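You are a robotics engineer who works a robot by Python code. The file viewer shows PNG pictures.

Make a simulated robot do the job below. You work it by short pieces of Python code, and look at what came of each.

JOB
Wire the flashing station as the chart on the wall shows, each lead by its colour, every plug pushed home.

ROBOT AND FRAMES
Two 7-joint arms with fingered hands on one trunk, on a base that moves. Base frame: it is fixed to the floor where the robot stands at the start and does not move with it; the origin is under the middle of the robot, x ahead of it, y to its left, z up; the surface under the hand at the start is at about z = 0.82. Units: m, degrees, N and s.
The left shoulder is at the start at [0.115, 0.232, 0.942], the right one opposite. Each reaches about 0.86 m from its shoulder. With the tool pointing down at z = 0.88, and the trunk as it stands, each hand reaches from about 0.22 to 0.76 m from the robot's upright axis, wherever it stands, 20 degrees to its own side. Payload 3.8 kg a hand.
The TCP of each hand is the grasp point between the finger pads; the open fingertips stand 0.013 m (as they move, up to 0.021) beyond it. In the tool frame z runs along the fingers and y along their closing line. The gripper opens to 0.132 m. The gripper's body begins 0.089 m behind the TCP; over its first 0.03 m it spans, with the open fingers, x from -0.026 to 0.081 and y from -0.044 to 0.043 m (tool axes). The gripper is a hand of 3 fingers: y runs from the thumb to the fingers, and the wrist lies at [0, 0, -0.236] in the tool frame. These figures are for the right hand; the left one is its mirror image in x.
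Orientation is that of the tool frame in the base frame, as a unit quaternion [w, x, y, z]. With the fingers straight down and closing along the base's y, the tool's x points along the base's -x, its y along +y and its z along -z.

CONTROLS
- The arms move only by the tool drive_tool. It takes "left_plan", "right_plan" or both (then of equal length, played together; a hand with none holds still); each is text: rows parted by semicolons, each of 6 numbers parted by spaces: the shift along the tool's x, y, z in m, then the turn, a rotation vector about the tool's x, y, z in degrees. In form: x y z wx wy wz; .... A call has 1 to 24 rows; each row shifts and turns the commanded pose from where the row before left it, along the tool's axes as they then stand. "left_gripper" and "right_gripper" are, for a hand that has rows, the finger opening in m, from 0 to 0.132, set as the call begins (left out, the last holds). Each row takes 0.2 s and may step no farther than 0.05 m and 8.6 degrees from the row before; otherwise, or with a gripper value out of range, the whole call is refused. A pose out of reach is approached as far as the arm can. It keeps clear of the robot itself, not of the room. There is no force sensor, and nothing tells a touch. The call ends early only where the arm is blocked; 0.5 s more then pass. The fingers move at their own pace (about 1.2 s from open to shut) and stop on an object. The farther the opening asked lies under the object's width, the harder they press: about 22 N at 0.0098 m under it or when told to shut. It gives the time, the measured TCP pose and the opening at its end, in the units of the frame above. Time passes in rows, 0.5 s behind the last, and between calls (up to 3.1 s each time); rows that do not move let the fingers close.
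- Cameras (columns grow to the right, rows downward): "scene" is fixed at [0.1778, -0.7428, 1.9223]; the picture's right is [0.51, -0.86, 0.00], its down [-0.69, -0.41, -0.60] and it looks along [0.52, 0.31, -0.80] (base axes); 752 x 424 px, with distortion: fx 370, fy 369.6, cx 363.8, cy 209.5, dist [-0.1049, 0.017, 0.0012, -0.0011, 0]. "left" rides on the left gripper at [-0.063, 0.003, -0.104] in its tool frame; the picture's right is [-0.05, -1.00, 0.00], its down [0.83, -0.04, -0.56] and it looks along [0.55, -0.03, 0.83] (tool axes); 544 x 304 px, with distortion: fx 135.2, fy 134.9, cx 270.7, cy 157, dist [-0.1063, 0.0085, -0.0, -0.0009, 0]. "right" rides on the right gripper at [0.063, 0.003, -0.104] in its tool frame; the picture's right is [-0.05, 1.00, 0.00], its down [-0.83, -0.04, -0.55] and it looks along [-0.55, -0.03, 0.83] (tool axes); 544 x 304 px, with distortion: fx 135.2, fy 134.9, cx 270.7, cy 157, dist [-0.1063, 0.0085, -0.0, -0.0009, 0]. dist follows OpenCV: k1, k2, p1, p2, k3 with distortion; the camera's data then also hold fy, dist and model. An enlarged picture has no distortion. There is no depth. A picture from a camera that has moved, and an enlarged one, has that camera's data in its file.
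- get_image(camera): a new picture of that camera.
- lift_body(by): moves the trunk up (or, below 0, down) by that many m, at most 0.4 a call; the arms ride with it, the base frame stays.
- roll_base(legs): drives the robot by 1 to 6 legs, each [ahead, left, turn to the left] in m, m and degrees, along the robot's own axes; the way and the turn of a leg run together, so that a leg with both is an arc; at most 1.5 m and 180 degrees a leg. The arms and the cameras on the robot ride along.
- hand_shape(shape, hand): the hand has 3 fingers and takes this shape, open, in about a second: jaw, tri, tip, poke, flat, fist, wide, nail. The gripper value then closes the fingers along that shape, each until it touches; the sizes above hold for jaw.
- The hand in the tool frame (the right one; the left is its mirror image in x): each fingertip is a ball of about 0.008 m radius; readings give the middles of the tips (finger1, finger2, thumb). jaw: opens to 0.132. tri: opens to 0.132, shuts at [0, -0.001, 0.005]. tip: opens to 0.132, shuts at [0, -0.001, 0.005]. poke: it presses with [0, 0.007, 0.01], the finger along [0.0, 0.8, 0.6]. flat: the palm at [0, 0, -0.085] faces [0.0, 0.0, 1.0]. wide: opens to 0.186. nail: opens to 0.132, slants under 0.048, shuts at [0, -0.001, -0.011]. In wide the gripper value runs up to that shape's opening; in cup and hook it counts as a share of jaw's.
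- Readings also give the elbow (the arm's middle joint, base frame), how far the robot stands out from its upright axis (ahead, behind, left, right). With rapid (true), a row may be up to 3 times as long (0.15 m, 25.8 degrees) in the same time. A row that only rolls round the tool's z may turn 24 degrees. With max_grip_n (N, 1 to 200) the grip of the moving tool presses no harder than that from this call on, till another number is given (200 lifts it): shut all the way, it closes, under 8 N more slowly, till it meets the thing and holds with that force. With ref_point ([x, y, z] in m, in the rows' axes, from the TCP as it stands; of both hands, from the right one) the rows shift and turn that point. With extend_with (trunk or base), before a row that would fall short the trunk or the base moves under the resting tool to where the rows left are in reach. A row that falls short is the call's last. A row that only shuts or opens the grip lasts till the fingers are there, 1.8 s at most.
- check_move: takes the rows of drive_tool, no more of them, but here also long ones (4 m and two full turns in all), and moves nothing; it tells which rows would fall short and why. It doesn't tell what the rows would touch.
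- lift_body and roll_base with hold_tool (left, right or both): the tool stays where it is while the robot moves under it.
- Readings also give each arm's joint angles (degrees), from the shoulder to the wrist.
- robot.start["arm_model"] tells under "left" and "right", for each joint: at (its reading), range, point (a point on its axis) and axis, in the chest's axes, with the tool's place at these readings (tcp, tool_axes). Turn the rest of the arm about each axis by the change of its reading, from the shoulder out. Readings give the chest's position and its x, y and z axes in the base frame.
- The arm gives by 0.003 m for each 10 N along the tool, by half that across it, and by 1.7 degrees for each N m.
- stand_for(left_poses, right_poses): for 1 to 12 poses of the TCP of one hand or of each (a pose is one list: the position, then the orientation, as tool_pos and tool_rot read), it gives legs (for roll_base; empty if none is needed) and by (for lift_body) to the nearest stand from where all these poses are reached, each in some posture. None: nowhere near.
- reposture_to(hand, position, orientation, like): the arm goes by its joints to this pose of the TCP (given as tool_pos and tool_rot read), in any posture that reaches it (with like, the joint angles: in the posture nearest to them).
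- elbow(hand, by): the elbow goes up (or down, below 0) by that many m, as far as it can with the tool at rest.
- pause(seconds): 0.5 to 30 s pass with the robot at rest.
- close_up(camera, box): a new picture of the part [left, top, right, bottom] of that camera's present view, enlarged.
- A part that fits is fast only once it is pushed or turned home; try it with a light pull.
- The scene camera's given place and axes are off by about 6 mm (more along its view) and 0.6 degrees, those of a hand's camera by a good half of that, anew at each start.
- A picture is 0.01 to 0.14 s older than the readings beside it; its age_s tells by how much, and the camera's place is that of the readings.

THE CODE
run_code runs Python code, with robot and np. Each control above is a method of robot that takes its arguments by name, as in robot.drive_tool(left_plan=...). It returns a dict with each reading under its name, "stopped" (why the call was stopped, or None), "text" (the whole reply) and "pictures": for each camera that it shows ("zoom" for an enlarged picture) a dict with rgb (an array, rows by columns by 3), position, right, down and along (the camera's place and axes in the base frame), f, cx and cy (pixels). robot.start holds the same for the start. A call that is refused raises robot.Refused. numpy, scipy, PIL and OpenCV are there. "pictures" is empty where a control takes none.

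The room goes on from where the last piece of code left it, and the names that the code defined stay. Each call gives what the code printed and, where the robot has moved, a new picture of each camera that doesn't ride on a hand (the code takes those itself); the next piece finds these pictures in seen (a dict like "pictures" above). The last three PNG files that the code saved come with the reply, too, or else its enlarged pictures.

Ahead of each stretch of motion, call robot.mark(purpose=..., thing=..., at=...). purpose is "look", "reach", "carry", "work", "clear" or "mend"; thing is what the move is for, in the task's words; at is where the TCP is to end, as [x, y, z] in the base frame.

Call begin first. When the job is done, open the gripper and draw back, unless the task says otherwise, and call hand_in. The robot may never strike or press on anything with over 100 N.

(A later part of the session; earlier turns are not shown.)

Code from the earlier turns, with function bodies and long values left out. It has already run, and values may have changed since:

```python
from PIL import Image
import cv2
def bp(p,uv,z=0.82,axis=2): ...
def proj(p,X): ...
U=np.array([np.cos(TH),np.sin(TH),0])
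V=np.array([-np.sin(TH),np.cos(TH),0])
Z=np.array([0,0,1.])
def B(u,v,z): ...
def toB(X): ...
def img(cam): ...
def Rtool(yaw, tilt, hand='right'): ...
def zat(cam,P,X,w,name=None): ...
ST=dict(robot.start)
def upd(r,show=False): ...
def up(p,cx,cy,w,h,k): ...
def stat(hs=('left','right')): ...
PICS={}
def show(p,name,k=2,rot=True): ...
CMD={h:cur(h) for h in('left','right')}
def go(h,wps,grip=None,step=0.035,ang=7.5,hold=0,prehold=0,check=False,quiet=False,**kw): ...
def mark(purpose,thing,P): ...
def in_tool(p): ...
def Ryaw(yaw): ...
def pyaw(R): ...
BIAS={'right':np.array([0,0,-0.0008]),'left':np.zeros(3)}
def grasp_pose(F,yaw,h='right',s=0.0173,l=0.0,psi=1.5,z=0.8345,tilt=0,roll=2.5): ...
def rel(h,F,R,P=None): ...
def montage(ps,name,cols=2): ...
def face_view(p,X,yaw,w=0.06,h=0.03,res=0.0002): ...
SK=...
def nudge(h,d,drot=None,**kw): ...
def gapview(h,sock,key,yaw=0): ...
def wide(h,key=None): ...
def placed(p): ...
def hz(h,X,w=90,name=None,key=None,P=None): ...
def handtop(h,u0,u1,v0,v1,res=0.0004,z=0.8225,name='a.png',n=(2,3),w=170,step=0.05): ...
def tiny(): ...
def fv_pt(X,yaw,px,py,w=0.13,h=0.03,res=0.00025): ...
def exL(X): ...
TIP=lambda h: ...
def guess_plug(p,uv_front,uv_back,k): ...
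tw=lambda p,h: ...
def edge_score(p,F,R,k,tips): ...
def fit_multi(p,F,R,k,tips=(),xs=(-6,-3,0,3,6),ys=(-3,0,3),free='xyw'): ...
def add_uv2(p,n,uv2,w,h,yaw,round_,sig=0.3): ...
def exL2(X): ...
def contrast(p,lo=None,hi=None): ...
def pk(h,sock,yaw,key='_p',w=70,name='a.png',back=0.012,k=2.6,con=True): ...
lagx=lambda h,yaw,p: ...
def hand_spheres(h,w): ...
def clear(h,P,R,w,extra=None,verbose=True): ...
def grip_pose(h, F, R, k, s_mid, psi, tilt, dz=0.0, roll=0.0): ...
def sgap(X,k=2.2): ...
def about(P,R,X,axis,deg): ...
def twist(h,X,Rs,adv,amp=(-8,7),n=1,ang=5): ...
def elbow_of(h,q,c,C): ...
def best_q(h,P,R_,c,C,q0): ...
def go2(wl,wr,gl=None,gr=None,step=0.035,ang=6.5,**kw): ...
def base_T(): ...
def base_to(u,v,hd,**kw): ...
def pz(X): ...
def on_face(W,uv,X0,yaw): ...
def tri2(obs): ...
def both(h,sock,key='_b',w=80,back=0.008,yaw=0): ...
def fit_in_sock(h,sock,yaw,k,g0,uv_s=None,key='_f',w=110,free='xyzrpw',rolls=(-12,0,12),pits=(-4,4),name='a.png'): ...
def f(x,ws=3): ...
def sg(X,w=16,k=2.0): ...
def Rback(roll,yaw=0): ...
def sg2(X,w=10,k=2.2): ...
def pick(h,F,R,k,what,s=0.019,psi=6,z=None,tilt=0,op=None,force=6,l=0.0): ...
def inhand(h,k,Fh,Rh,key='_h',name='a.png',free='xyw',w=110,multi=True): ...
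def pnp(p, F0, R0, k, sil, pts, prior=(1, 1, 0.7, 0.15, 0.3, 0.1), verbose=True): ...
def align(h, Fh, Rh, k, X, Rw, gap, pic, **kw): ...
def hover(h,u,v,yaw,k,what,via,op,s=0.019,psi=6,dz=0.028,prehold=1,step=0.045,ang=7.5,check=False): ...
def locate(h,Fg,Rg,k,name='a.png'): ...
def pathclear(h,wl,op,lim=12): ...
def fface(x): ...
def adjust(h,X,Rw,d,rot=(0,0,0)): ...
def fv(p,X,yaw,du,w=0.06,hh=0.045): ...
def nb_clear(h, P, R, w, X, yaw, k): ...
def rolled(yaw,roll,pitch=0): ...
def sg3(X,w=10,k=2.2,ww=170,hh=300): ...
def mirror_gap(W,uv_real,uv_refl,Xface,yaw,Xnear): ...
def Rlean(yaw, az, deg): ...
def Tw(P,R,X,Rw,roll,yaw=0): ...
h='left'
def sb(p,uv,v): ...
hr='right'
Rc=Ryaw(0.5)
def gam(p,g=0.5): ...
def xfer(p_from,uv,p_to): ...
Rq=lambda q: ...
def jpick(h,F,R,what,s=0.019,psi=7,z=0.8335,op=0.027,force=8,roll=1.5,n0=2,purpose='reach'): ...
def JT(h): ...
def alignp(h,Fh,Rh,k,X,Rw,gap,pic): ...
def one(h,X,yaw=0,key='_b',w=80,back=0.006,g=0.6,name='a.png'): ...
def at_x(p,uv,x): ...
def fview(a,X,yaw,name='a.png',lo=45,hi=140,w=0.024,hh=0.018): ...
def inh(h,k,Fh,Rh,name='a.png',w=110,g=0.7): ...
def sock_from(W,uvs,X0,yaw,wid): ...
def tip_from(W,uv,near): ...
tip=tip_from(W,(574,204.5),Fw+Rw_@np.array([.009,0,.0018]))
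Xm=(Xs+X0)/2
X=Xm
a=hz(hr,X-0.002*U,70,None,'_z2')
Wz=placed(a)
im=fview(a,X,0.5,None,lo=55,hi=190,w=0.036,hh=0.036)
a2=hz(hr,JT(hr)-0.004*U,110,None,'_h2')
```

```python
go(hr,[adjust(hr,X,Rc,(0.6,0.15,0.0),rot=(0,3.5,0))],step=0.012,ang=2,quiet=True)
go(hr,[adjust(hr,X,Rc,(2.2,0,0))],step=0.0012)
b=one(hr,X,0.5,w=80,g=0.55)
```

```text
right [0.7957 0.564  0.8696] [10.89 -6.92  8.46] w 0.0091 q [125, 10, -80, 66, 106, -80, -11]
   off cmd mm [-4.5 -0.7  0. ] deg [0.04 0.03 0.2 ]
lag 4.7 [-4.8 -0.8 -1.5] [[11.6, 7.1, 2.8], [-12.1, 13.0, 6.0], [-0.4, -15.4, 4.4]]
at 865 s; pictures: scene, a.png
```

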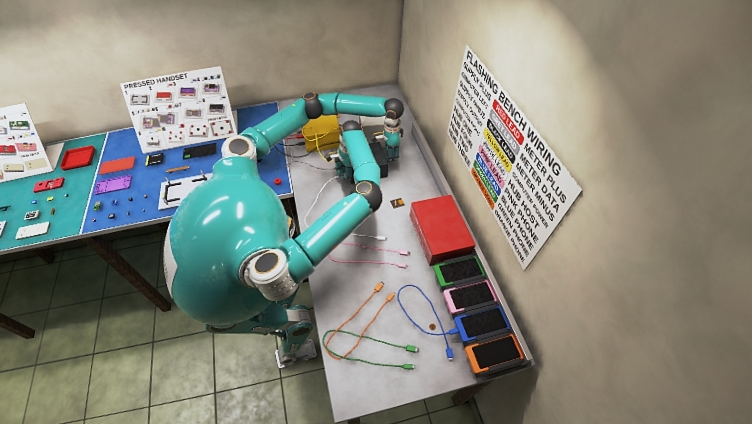

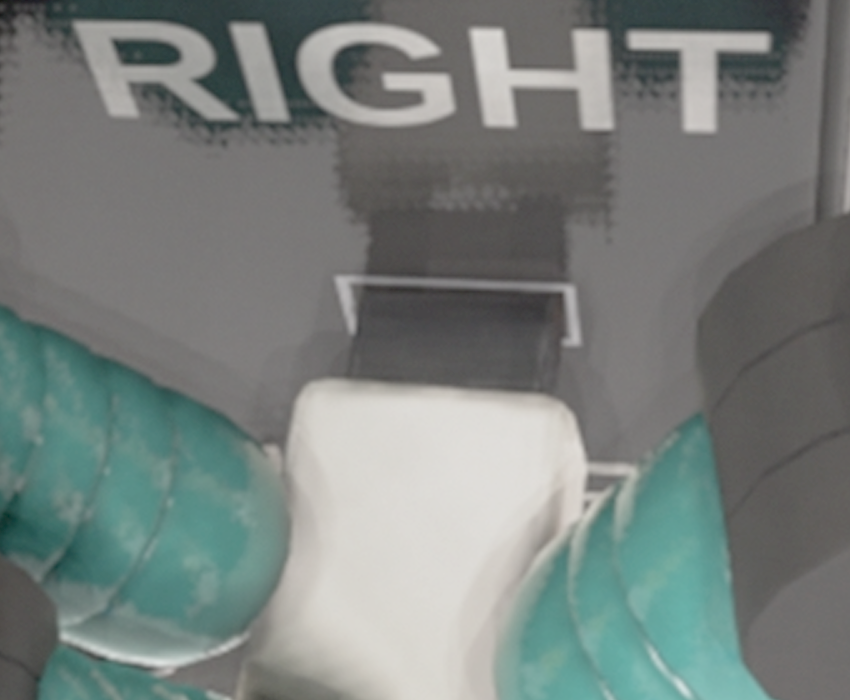

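```python
go(hr,[],grip=0.0,hold=1,max_grip_n=15,quiet=True)
P0,R0=CMD[hr]
wps=[Tw(P0+Rc[:,0]*adv*1e-3,R0,X,Rc,ro,ya) for adv,ro,ya in[(1.0,0,1.5),(1.8,-2.5,1.5),(2.6,2.5,1.5),(3.2,0,1.5)]]
go(hr,wps,ang=5)
b=one(hr,X,0.5,w=80,g=0.55,back=0.01);stat([h])
```

```text
right [0.7978 0.5618 0.869 ] [12.62 -7.46  8.73] w 0.0099 q [126, 10, -80, 65, 107, -80, -14]
   off cmd mm [-5.7 -2.4 -0.6] deg [0.19 0.59 0.51]
lag 6.2 [-6.7 -1.7 -0.8] [[11.6, 7.1, 2.8], [-12.1, 13.0, 6.0], [0.1, -13.3, 3.1]]
left [0.991  0.5862 0.8873] [ 0.22  0.04 -0.11] w 0.0 q [107, 54, -65, 71, 89, -96, -58]
at 871 s; pictures: scene, a.png
```

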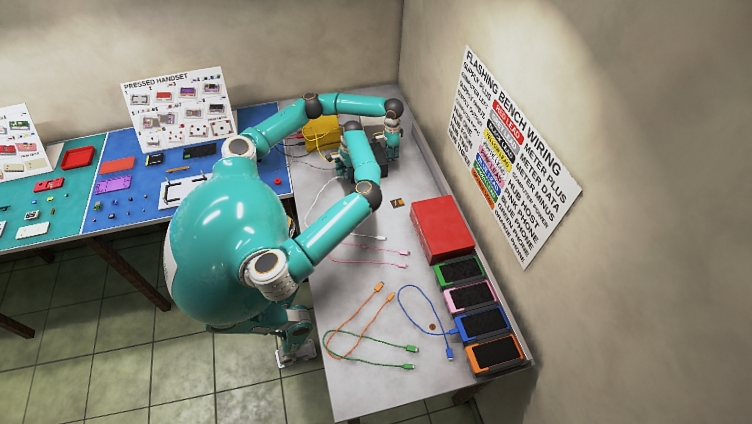

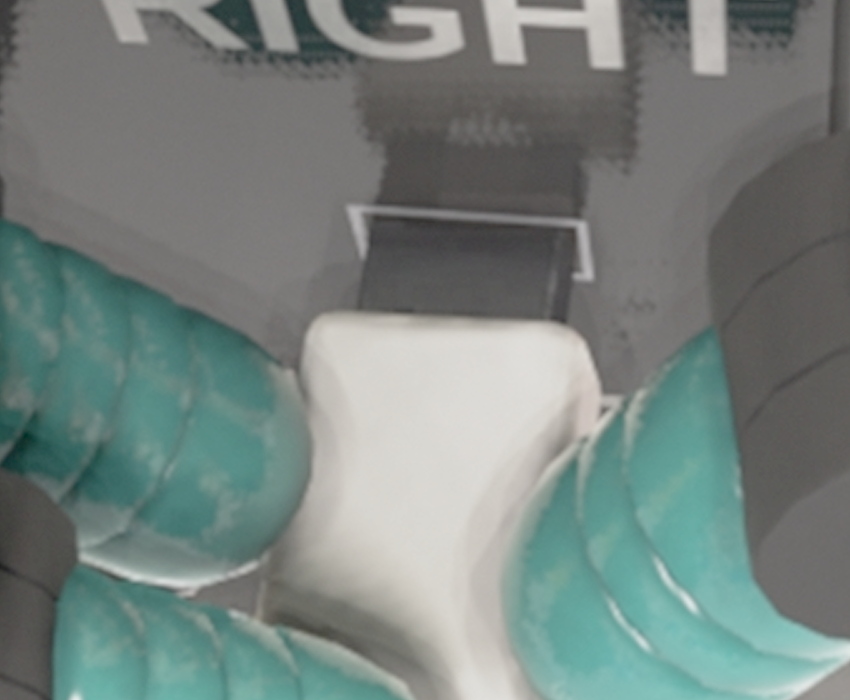

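```python
go(hr,[adjust(hr,X,Rc,(2.5,0,0))],step=0.0013,max_grip_n=18)
b=one(hr,X,0.5,w=80,g=0.55,back=0.01);stat([h])
```

```text
right [0.7981 0.5619 0.8694] [12.54 -7.25  8.42] w 0.009 q [126, 10, -81, 65, 107, -80, -14]
   off cmd mm [-7.8 -2.3 -0.2] deg [-0.06  0.33  0.41]
lag 8.3 [-8.7 -2.5 -0.3] [[12.5, 6.6, 3.0], [-12.1, 13.0, 6.0], [-0.3, -14.2, 4.1]]
left [0.991  0.5859 0.8874] [ 0.22  0.   -0.  ] w 0.0 q [107, 54, -65, 71, 89, -96, -58]
at 875 s; pictures: scene, a.png
```

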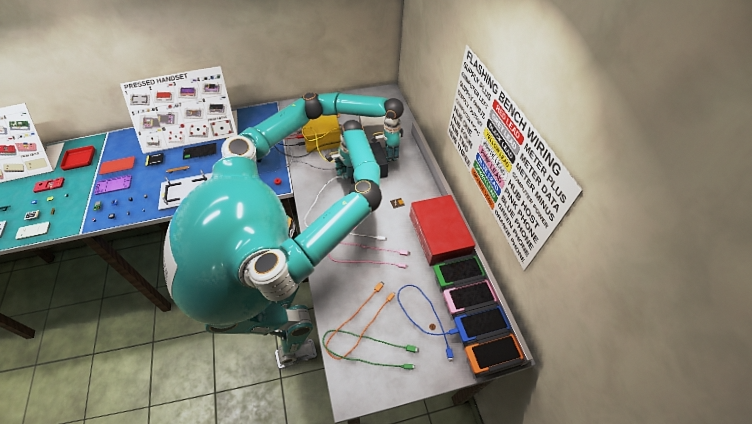

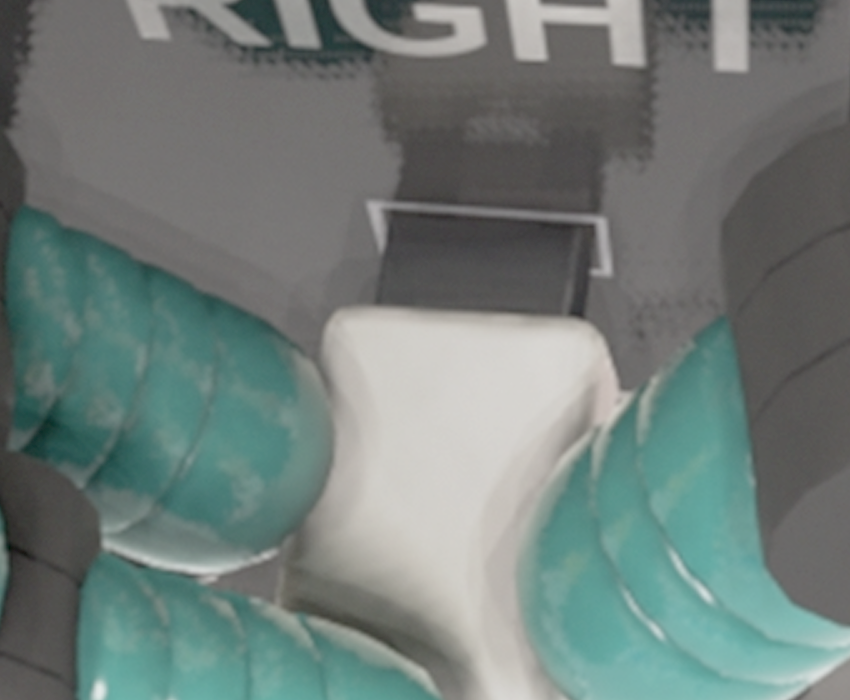

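```python
res=[]
for k_,p_ in PICS.items():
    try:
        Wp=placed(p_) if 'cmd' in p_ else p_
        for sk in['h1','h2','h3','h4','cL','cR']:
            uv=proj(Wp,SK[sk]);d=(SK[sk]-Wp['position']);hh,ww=np.asarray(p_['rgb']).shape[:2]
            if d@Wp['along']>0 and 10<uv[0]<ww-10 and 10<uv[1]<hh-10 and d@U>0.03:
                res.append((round(min(Wp['f'],810)/np.linalg.norm(d)/1e3*(d@U/np.linalg.norm(d)),2),k_,sk))
    except Exception as e: pass
print(sorted([r for r in res if r[2][0]=='h'],reverse=True)[:10]);print(sorted([r for r in res if r[2][0]=='c'],reverse=True)[:14])
```

```text
[(np.float64(0.23), '_tmp', 'h1'), (np.float64(0.2), '_tmp', 'h2'), (np.float64(0.16), 'r10', 'h4'), (np.float64(0.15), 'l1', 'h1'), (np.float64(0.13), 'l1', 'h2'), (np.float64(0.12), 'r10', 'h3'), (np.float64(0.12), 'mw', 'h1'), (np.float64(0.12), 'l1', 'h3'), (np.float64(0.11), 'mw', 'h2'), (np.float64(0.11), 'l1', 'h4')]
[(np.float64(3.43), 'c0', 'cL'), (np.float64(3.31), '_z2', 'cR'), (np.float64(3.31), '_z', 'cR'), (np.float64(3.08), 'c0', 'cR'), (np.float64(2.87), '_t', 'cR'), (np.float64(2.76), '_h', 'cR'), (np.float64(2.76), '_b', 'cR'), (np.float64(2.67), '_t', 'cL'), (np.float64(2.67), '_h2', 'cR'), (np.float64(2.59), 'pref', 'cL'), (np.float64(2.59), 'p0', 'cL'), (np.float64(2.38), '_h', 'cL'), (np.float64(2.26), '_b', 'cL'), (np.float64(2.25), '_h2', 'cL')]
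at 875 s; pictures: none, as the robot has not moved
```

```python
p_=placed(PICS['c0'])
im=face_view(p_,B(0.8185,0.585,0.861),0.5,0.07,0.022,0.00005).astype(float)
im=cv2.GaussianBlur(im,(0,0),3);lo,hi=np.percentile(im,1),np.percentile(im,90)
print(lo,hi)
i1=np.clip((im-lo+5)/(hi-lo+15)*255,0,255).astype(np.uint8)
p_=placed(PICS['_w']);im=face_view(p_,B(0.823,0.585,0.860),0.5,0.07,0.022,0.00005).astype(float);im=cv2.GaussianBlur(im,(0,0),3)
i2=np.clip((im-20)/(90)*255,0,255).astype(np.uint8)
Image.fromarray(np.vstack([i1,i2])).save('a.png')
montage([contrast(up(PICS['gA'],275,140,120,160,4)),contrast(up(PICS['c0'],275,200,120,160,4))],'b.png')
```

```text
53.757768452758775 73.40155784994812
at 875 s; pictures: a.png, b.png
```

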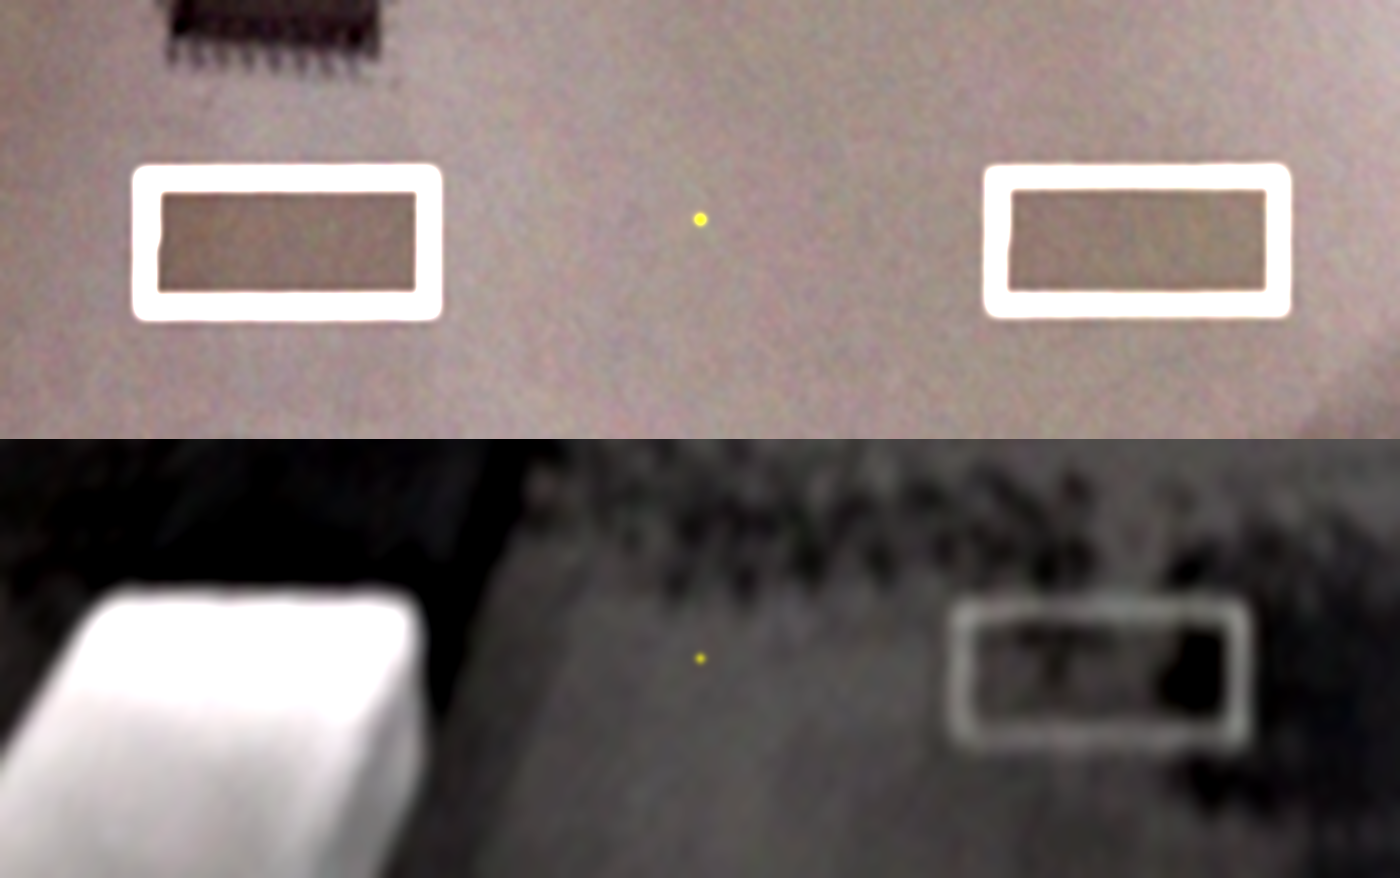

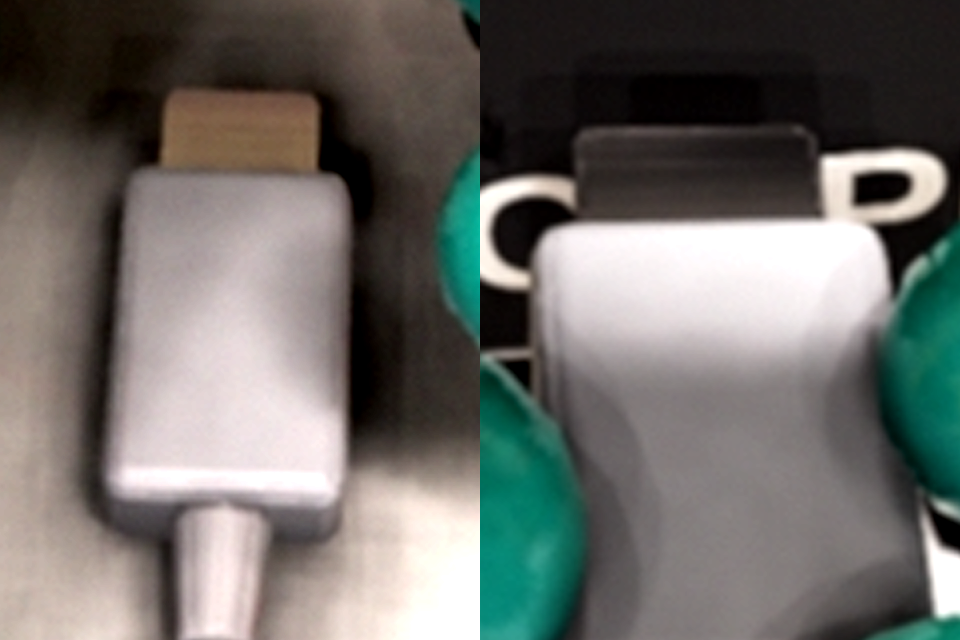

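```python
go(hr,[adjust(hr,X,Rc,(-2.5,0,0))],step=0.003,max_grip_n=8,grip=0.0,quiet=True)
go(hr,[adjust(hr,X,Rc,(-6.8,0,0))],step=0.0035)
a=hz(hr,X-0.002*U,40,None,'_z');fview(a,X,0.5,'b.png')
b=one(hr,X,0.5,w=80,g=0.55,back=0.01)
```

```text
right [0.7966 0.563  0.8683] [12.48 -6.63  8.36] w 0.0084 q [126, 10, -81, 66, 107, -79, -13]
   off cmd mm [-0.1 -1.1 -1.3] deg [ 0.01 -0.28  0.25]
lag 0.4 [-0.6 -0.9 -0.8] [[12.5, 6.6, 3.0], [-12.1, 13.0, 6.0], [-0.3, -14.2, 4.1]]
at 882 s; pictures: scene, b.png, a.png
```

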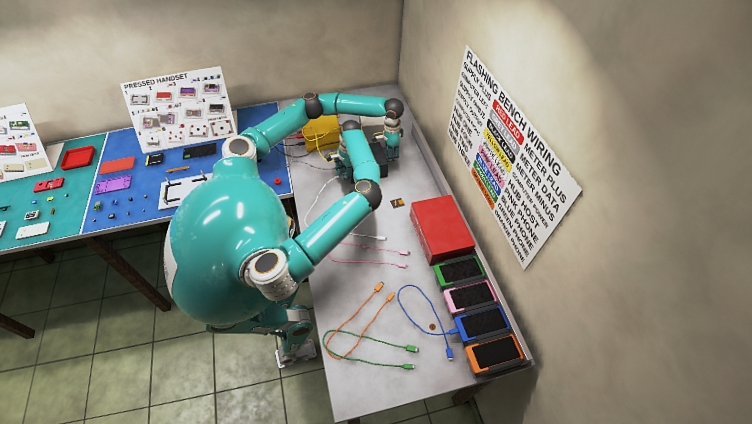

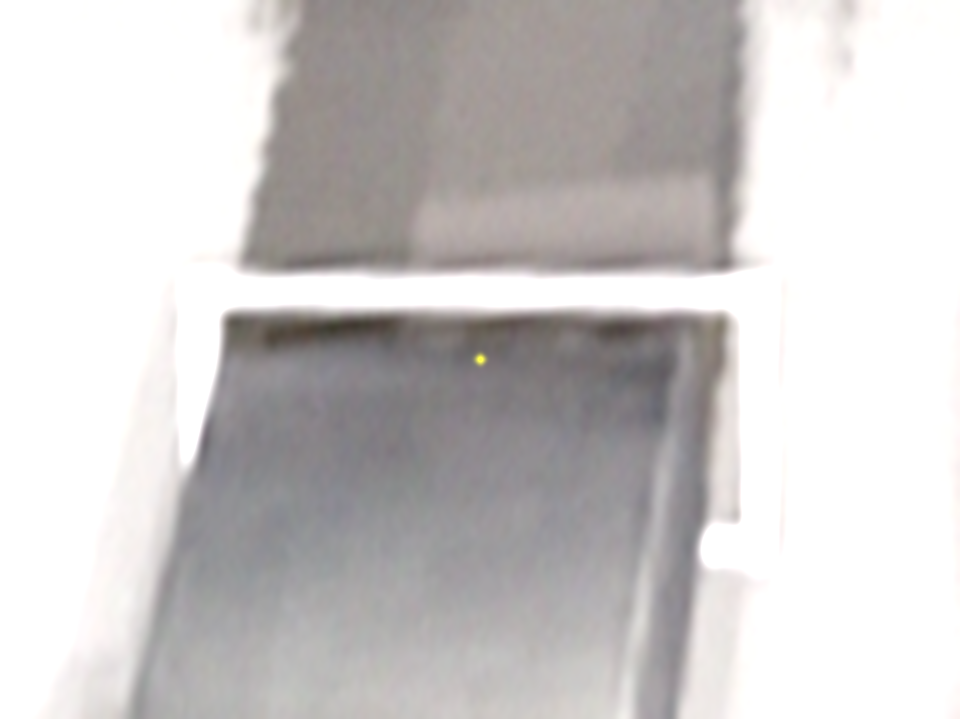

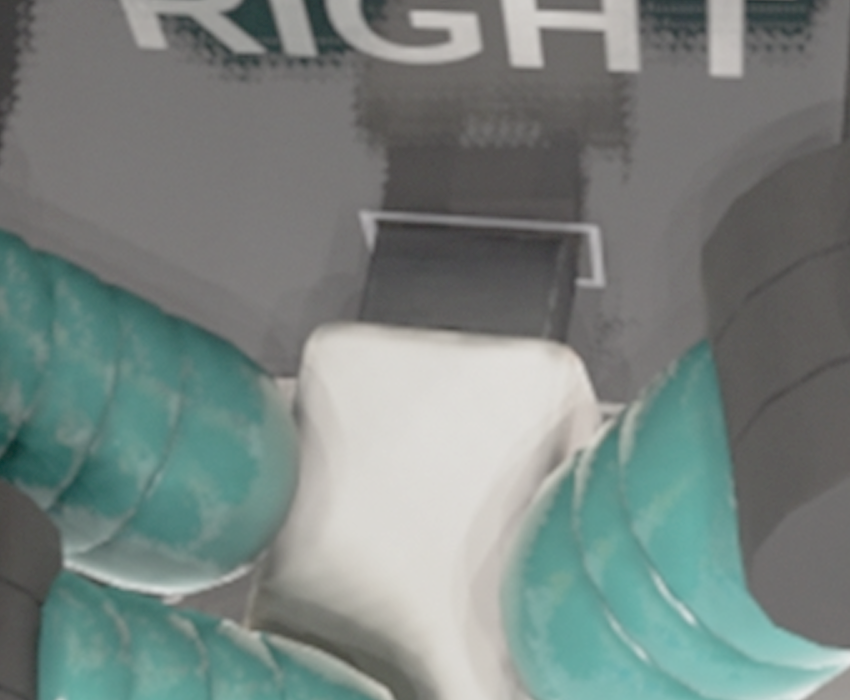

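```python
go(hr,[adjust(hr,X,Rc,(-0.3,-0.6,-1.0))],step=0.003)
a=hz(hr,X-0.002*U,40,None,'_z');fview(a,X,0.5,'b.png',lo=50,hi=170)
b=one(hr,X,0.5,w=80,g=0.55,back=0.01)
```

```text
right [0.7959 0.5628 0.8694] [12.5  -6.48  8.28] w 0.0087 q [126, 10, -81, 66, 106, -79, -13]
   off cmd mm [-0.4 -0.7  0.8] deg [-0.04 -0.43  0.25]
lag 1.0 [-1.6 -1.5 -0.5] [[12.4, 6.1, 3.3], [-11.5, 14.0, 6.1], [-0.3, -14.2, 4.1]]
at 888 s; pictures: scene, b.png, a.png
```

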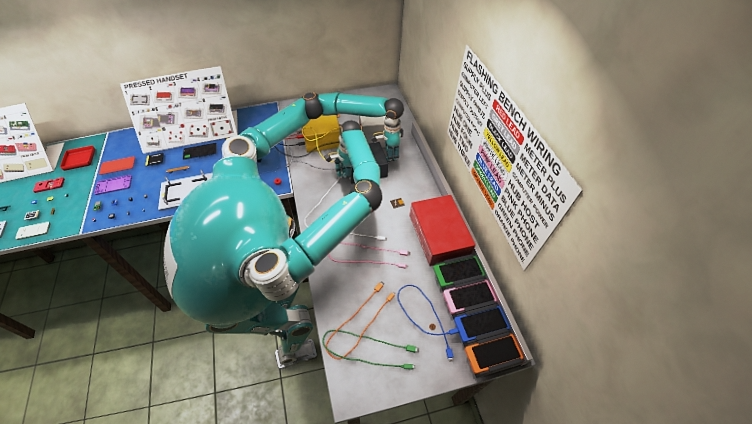

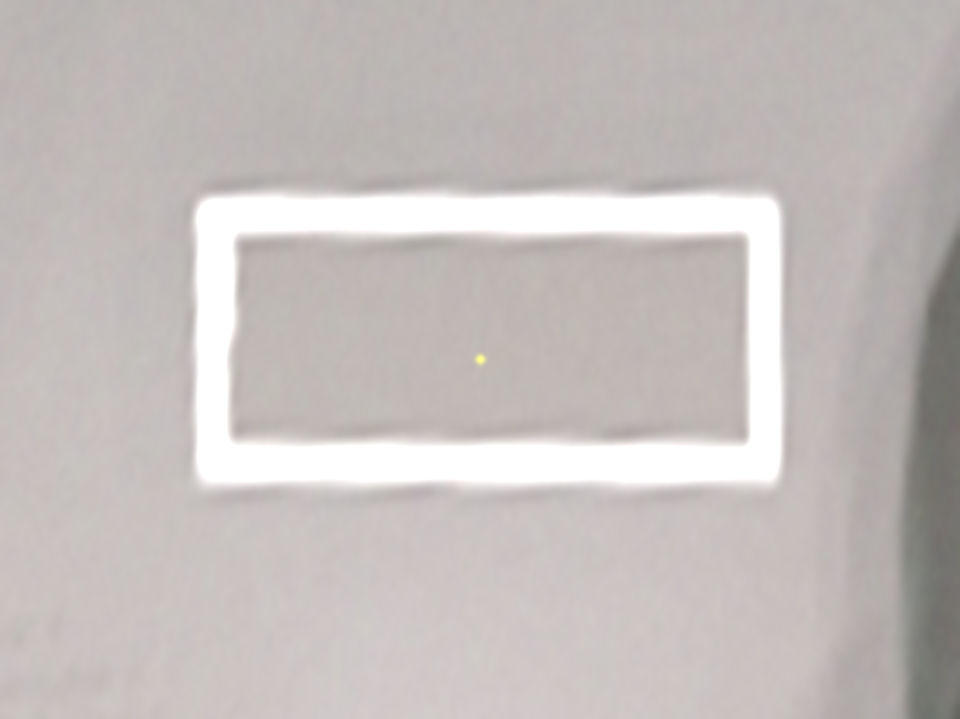

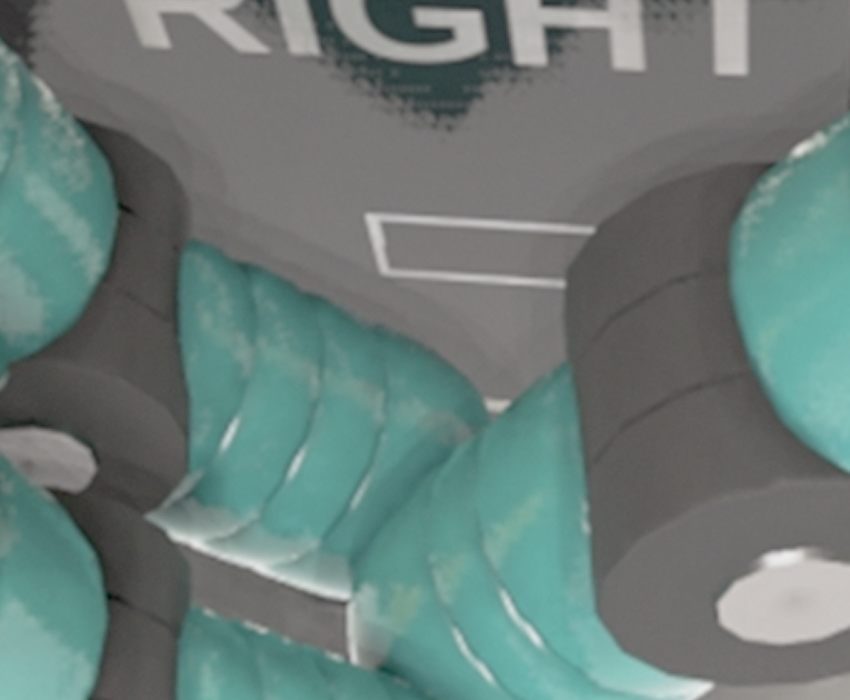

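```python
w_=wide(hr);show(w_,'a.png',rot=False)
zz=zat('scene',img('scene'),B(0.76,0.52,0.83),110,'b.png')
a=hz(hr,B(0.785,0.565,0.825),200,None,'_t');show(gam(a,0.7),'c.png',rot=False)
```

```text
at 893 s; pictures: a.png, b.png, c.png
```

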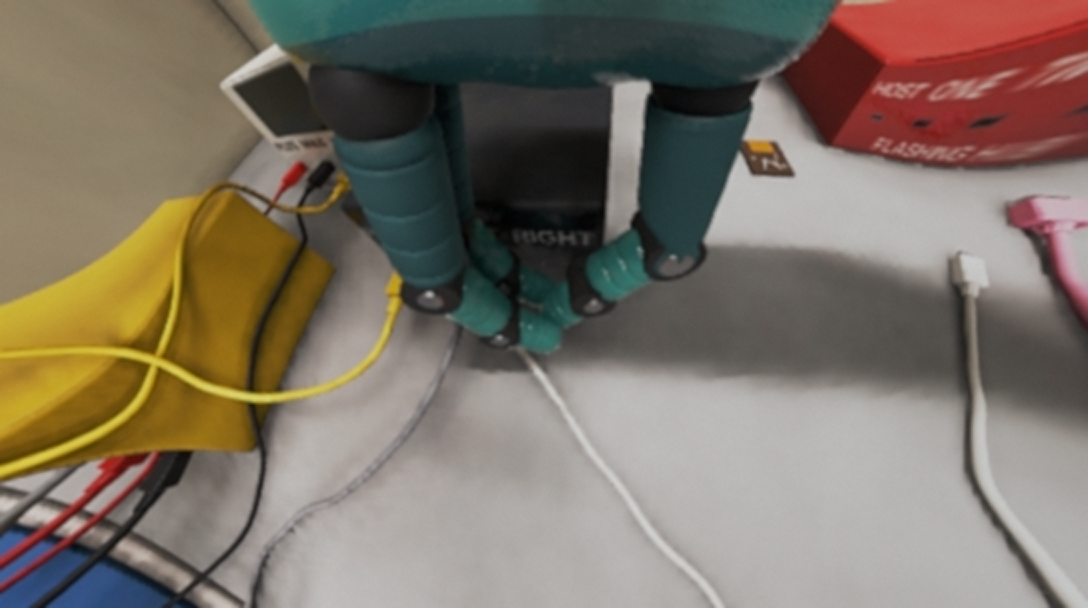

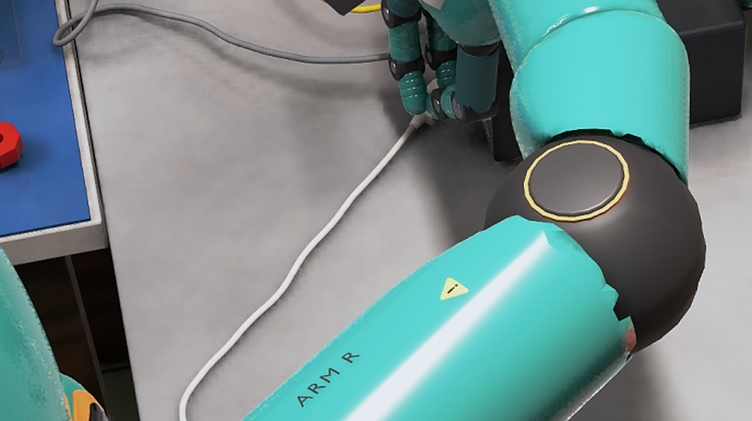

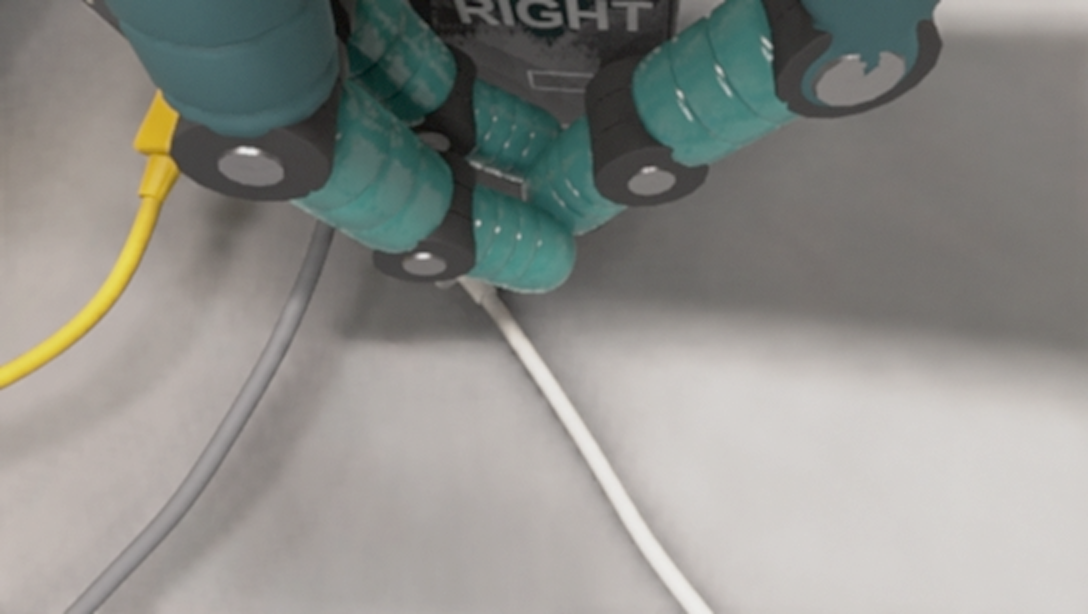

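```python
Wt=placed(PICS['_t'])
pp=[toB(bp(Wt,np.array(uv)/2,0.8245)) for uv in[(490,303),(548,392),(625,500),(700,610)]];print(np.round(pp,4))
mark('mend','white lead (draw the fallen plug out by its cord)',B(0.742,0.525,0.817))
P0,R0=CMD[hr]
go(hr,[(P0-0.02*U-0.008*V+0.004*Z,Rtool(18,0,hr)),(B(0.742,0.522,0.875),Rtool(46,0,hr))],step=0.03)
r=upd(robot.hand_shape(shape='nail',hand='right'))
a=hz(hr,B(0.77,0.555,0.824),220,None,'_t');show(gam(a,0.8),'a.png',rot=False);stat([hr])
```

```text
[[0.7815 0.5792 0.8245]
 [0.764  0.5624 0.8245]
 [0.746  0.5436 0.8245]
 [0.7303 0.5278 0.8245]]
right [0.743  0.5199 0.8735] [46.07  0.34 -0.12] w 0.0 q [131, 13, -82, 86, 101, -82, -28]
   off cmd mm [ 1.  -2.1 -1.5] deg [ 0.17 -0.32  0.07]
right [0.7421 0.5199 0.8741] [46.42  0.34 -0.12] w 0.1319 q [131, 13, -82, 86, 101, -83, -28]
at 898 s; pictures: scene, a.png
```

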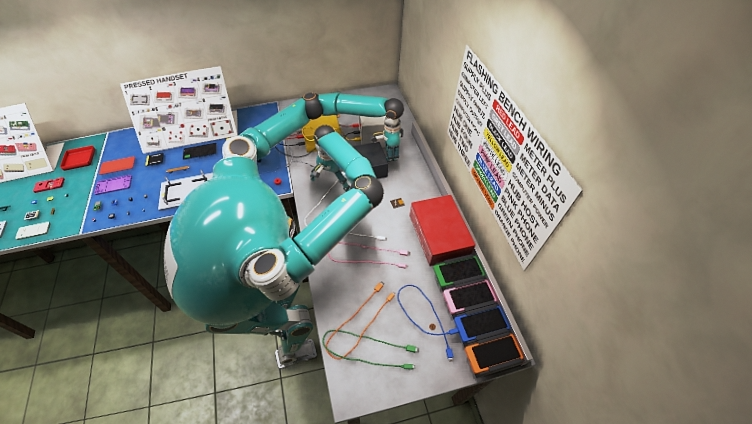

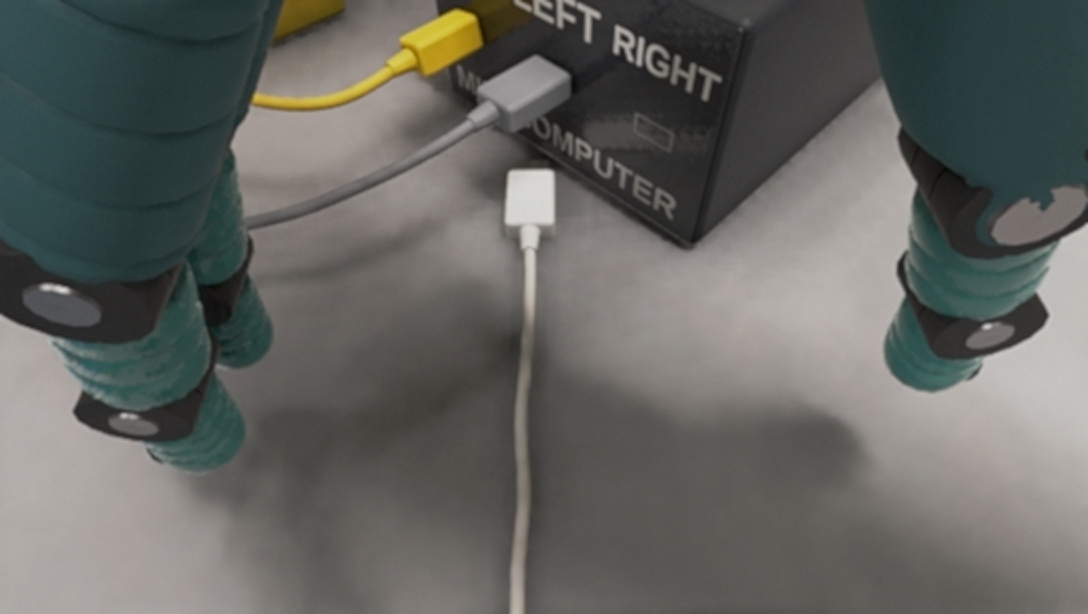

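```python
Wt=placed(a);c1=bp(Wt,np.array((522,400))/2,0.8245);c2=bp(Wt,np.array((521,450))/2,0.8245);pf=bp(Wt,np.array((531,170))/2,0.830)
print(toB(c1).round(4),toB(c2).round(4),toB(pf).round(4))
Pc=c2.copy();Pc[2]=0.817;Rcd=Rtool(46,0,hr)
go(hr,[(Pc+0.022*Z,Rcd)],grip=0.018,step=0.008,prehold=1,quiet=True)
go(hr,[(Pc+0.008*Z,Rcd),(Pc,Rcd)],step=0.02)
go(hr,[],grip=0.0,hold=1,max_grip_n=12,quiet=True);print(ST[hr+'_gripper_width'])
Pe_=Pc-0.022*U-0.075*V
go(hr,[(Pc+0.004*Z,Rcd),(Pe_+0.004*Z,Rtool(44,0,hr)),(Pe_+0.001*Z,Rtool(44,0,hr))],step=0.02)
a=hz(hr,Pe_+0.05*Ryaw(45)[:,0]+0.007*Z,220,None,'_t');show(gam(a,0.8),'a.png',rot=False)
```

```text
[0.7421 0.5422 0.8245] [0.7316 0.5316 0.8245] [0.8058 0.6038 0.83  ]
right [0.7297 0.5291 0.8173] [46.42  0.34 -0.12] w 0.0179 q [127, 9, -86, 84, 97, -78, -26]
   off cmd mm [-1.9 -2.5  0.3] deg [ 0.17 -0.32  0.42]
0.0
right [0.7087 0.4535 0.8178] [44.24  0.11  0.23] w 0.0 q [126, 20, -88, 105, 95, -75, -14]
   off cmd mm [-0.9 -3.  -0.2] deg [0.24 0.08 0.24]
at 910 s; pictures: scene, a.png
```

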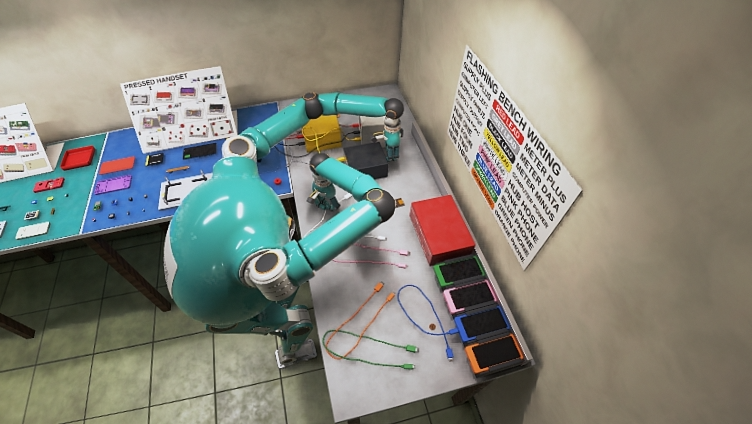

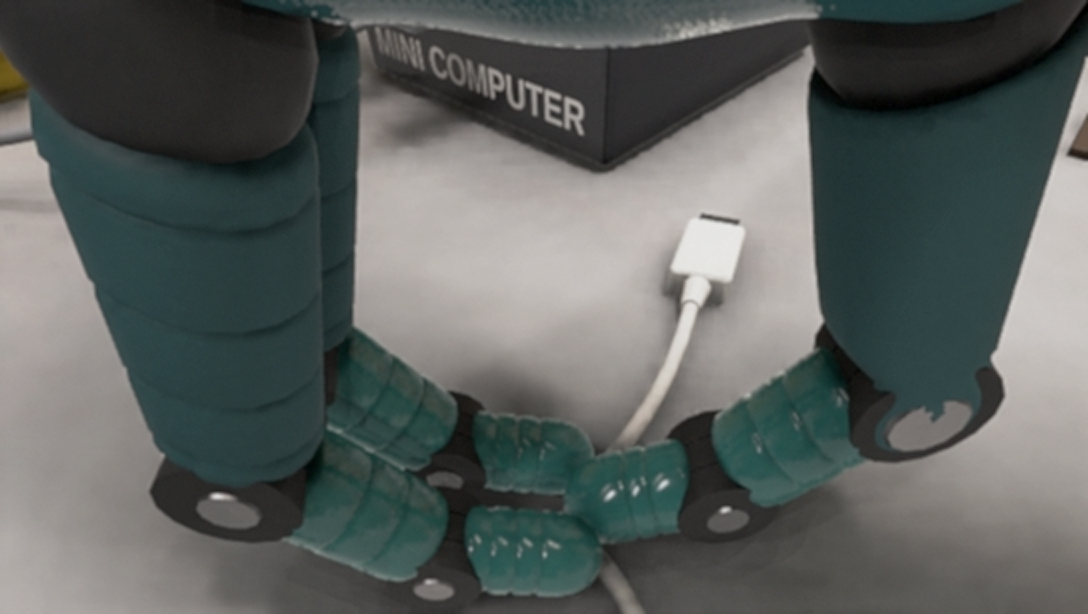

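```python
P0,R0=CMD[hr]
go(hr,[(P0+0.012*Z,R0),(P0+0.03*Z+0.015*Ryaw(44)[:,0],R0)],grip=0.026,prehold=1,step=0.02)
a=hz(hr,P0+0.085*Ryaw(44)[:,0]+0.007*Z,170,None,'_t');show(gam(a,0.8),'a.png',rot=False)
zz=zat('scene',img('scene'),B(0.75,0.36,0.82),200,'b.png')
```

```text
right [0.721  0.4656 0.8478] [44.24 -0.    0.23] w 0.0259 q [128, 20, -85, 102, 98, -78, -18]
   off cmd mm [ 0.7 -1.3 -0.2] deg [0.16 0.16 0.24]
at 917 s; pictures: scene, a.png, b.png
```

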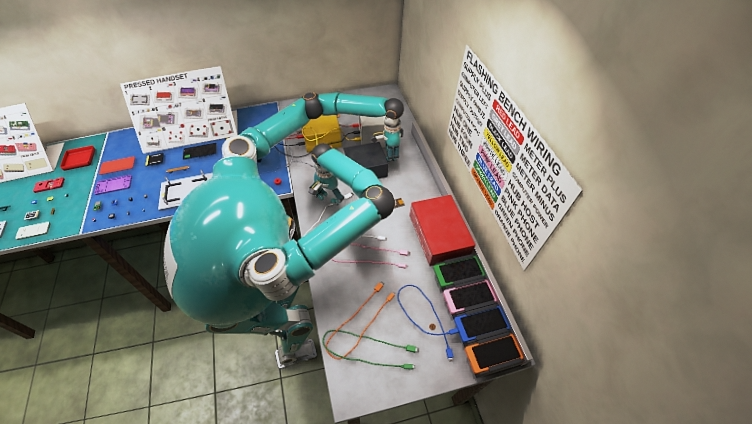

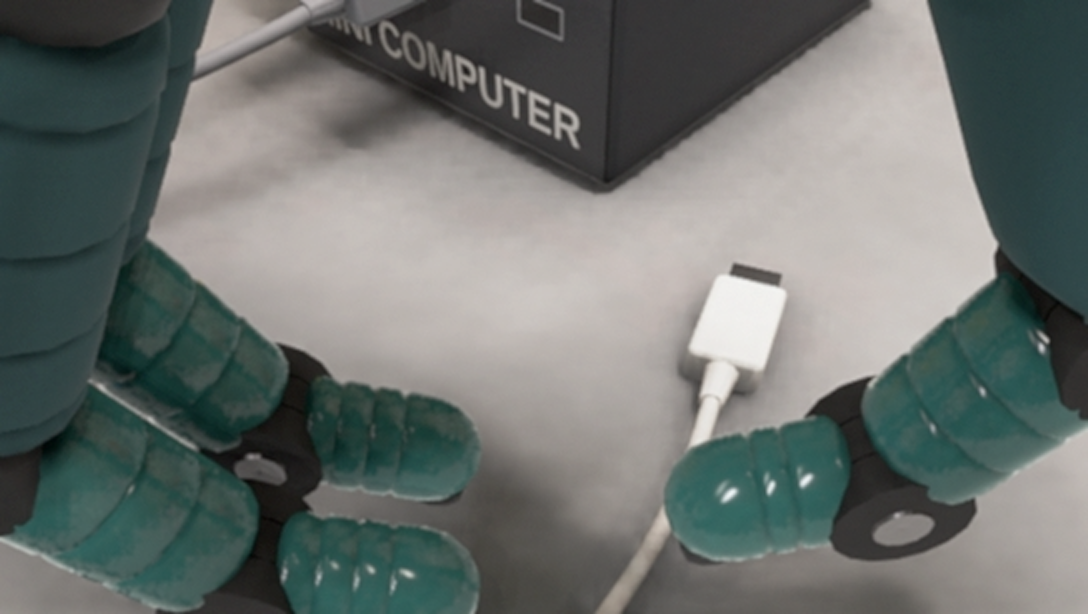

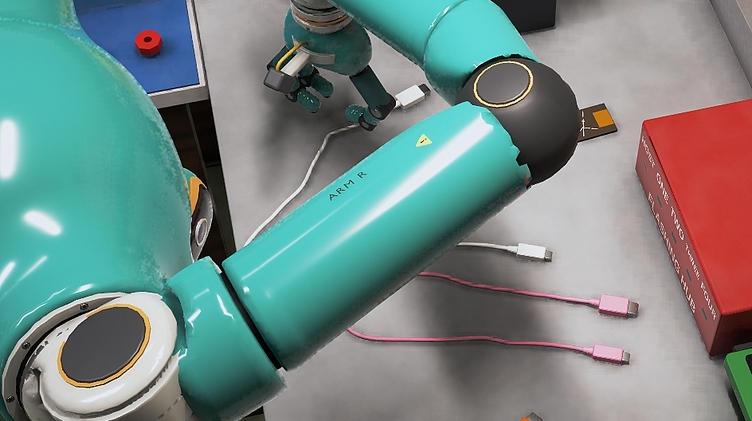

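```python
Wt=placed(a);f1=bp(Wt,np.array((752,282))/2,0.8315);f2=bp(Wt,np.array((712,400))/2,0.827);dd=toB(f1)-toB(f2);yw=np.degrees(np.arctan2(dd[1],dd[0]));print(toB(f1),yw)
Fg=f1.copy();Fg[2]=0.825
Pg,Rg=grasp_pose(Fg,yw,hr,s=0.0195,psi=6.5,z=0.819,roll=4.5)
mark('reach','white lead, big plug',Pg)
go(hr,[(Pg+0.024*Z,Rg)],step=0.03)
F,R=locate(hr,Fg,Ryaw(yw),'A')
```

```text
[0.80607297 0.4875985  0.8315    ] 21.061005416790774
right [0.7873 0.4778 0.8424] [27.9   0.68  4.63] w 0.0259 q [124, 24, -85, 93, 98, -75, -14]
   off cmd mm [-0.6 -2.8 -0.6] deg [ 0.22 -0.07  0.31]
score 5.0 fit {'x': np.float64(0.0), 'y': np.float64(-0.0), 'w': np.float64(-0.01)} n 80 rms 0.45
[0.8105 0.4902 0.825 ] 20.6
at 920 s; pictures: scene, a.png
```

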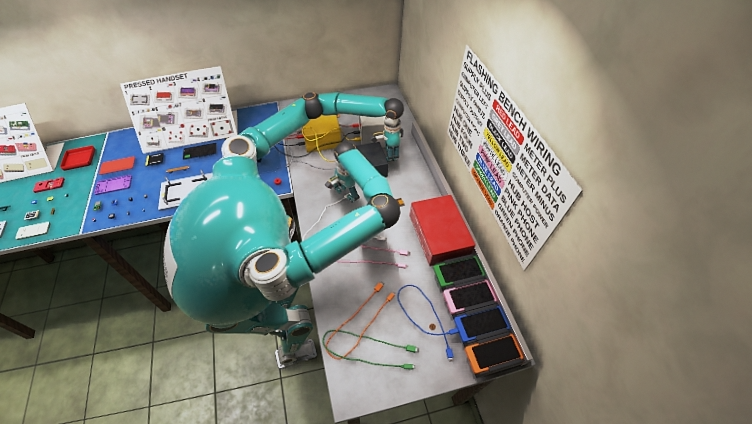

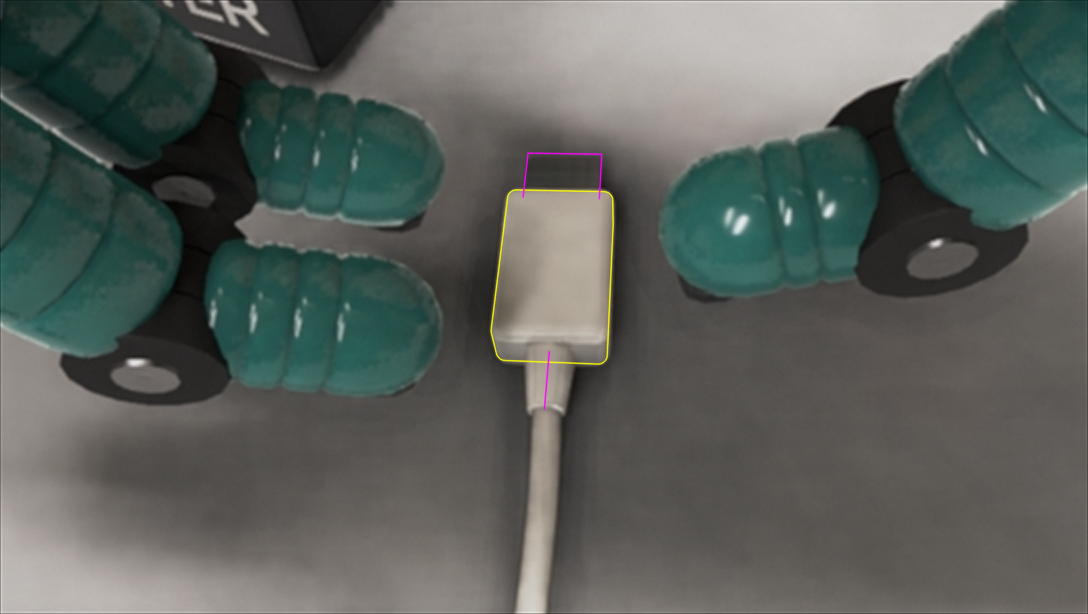

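```python
def npick(h,F,R,what,s=0.020,psi=7,z=0.8178,roll=4.5,op=0.025,force=6,l=0.0008,lim=0.0150):
    Pg,Rg=grasp_pose(F,pyaw(R),h,s=s,psi=psi,z=z,roll=roll,tilt=0,l=l*roll/4.5)
    c=clear(h,Pg+BIAS[h],Rg,op)
    mark('reach',what,Pg)
    go(h,[(Pg+0.010*Z,Rg),(Pg,Rg)],step=0.025,grip=op)
    go(h,[],grip=0.0,hold=1,max_grip_n=force,quiet=True);print(ST[h+'_gripper_width'],np.round(np.array(ST[h+'_fingertips'])*1e3,1).tolist())
    return ST[h+'_gripper_width']
w0=npick(hr,F,R,'white lead, big plug')
Fh,Rh=rel(hr,F,R)
a=hz(hr,TIP(hr),110,None,'_h');show(gam(a,0.8),'b.png',rot=False)
```

```text
{}
right [0.7899 0.4815 0.8183] [27.79  0.67  4.63] w 0.0261 q [122, 22, -87, 91, 96, -74, -15]
   off cmd mm [-1.6 -2.4  0.5] deg [ 0.2  -0.03  0.19]
0.0117 [[12.4, 9.9, -10.3], [-12.5, 13.5, -10.3], [0.2, -17.7, -12.1]]
at 924 s; pictures: scene, b.png
```

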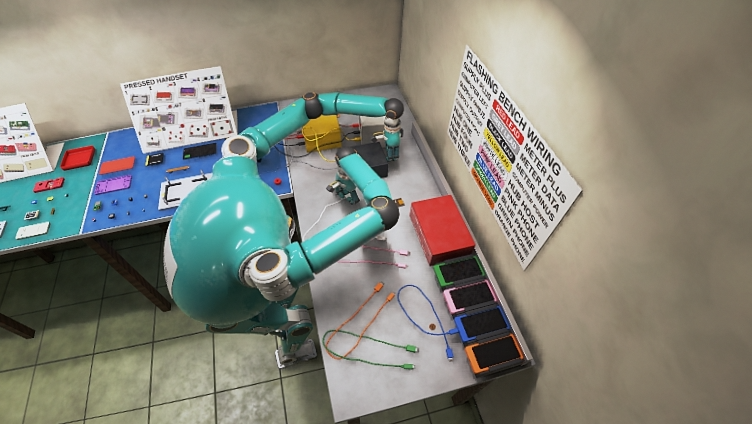

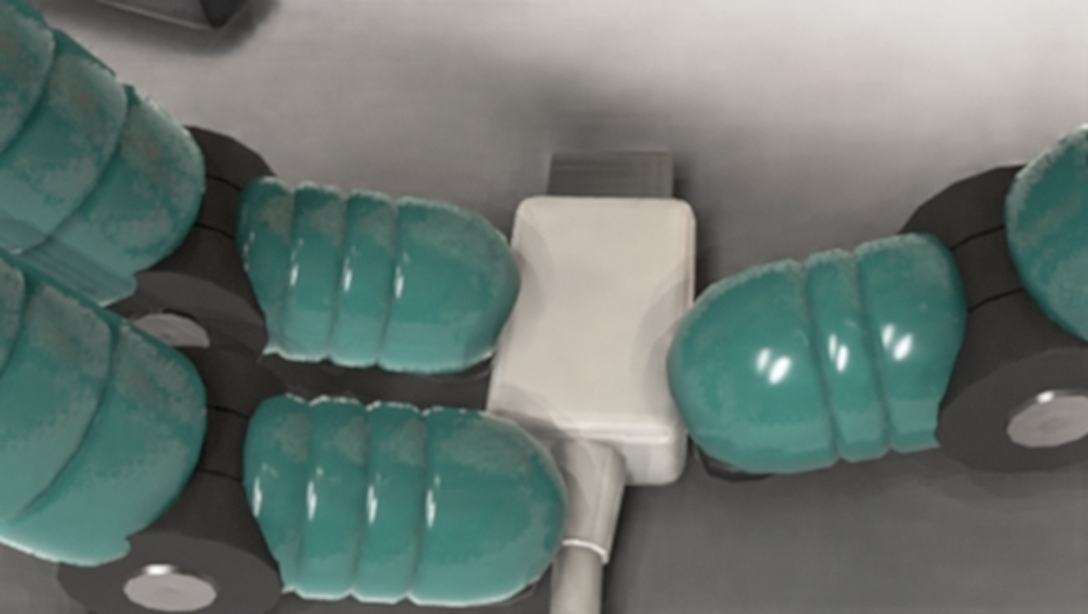

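```python
P0,R0=CMD[hr]
mark('carry','white lead, big plug to COMPUTER RIGHT',SK['cR']-0.035*U-0.008*Z)
go(hr,[(P0+0.016*Z,R0)],step=0.008)
a=hz(hr,TIP(hr),115,None,'_h');T=in_tool(a);show(gam(a,0.8),'a.png',rot=False);print(np.round(np.array(ST[hr+'_fingertips'])*1e3,1).tolist())
a3=hz(hr,TIP(hr)+0.03*Ryaw(110)[:,0]-0.008*U,120,None,'_t');show(gam(a3,0.6),'b.png',rot=False)
```

```text
right [0.7899 0.4818 0.8314] [27.8   0.77  4.76] w 0.0091 q [123, 23, -86, 92, 97, -75, -15]
   off cmd mm [-1.6 -2.1 -2.4] deg [ 0.36 -0.06  0.19]
[[12.2, 9.5, -10.6], [-12.1, 12.7, -9.9], [-0.3, -16.4, -12.2]]
at 929 s; pictures: scene, a.png, b.png
```

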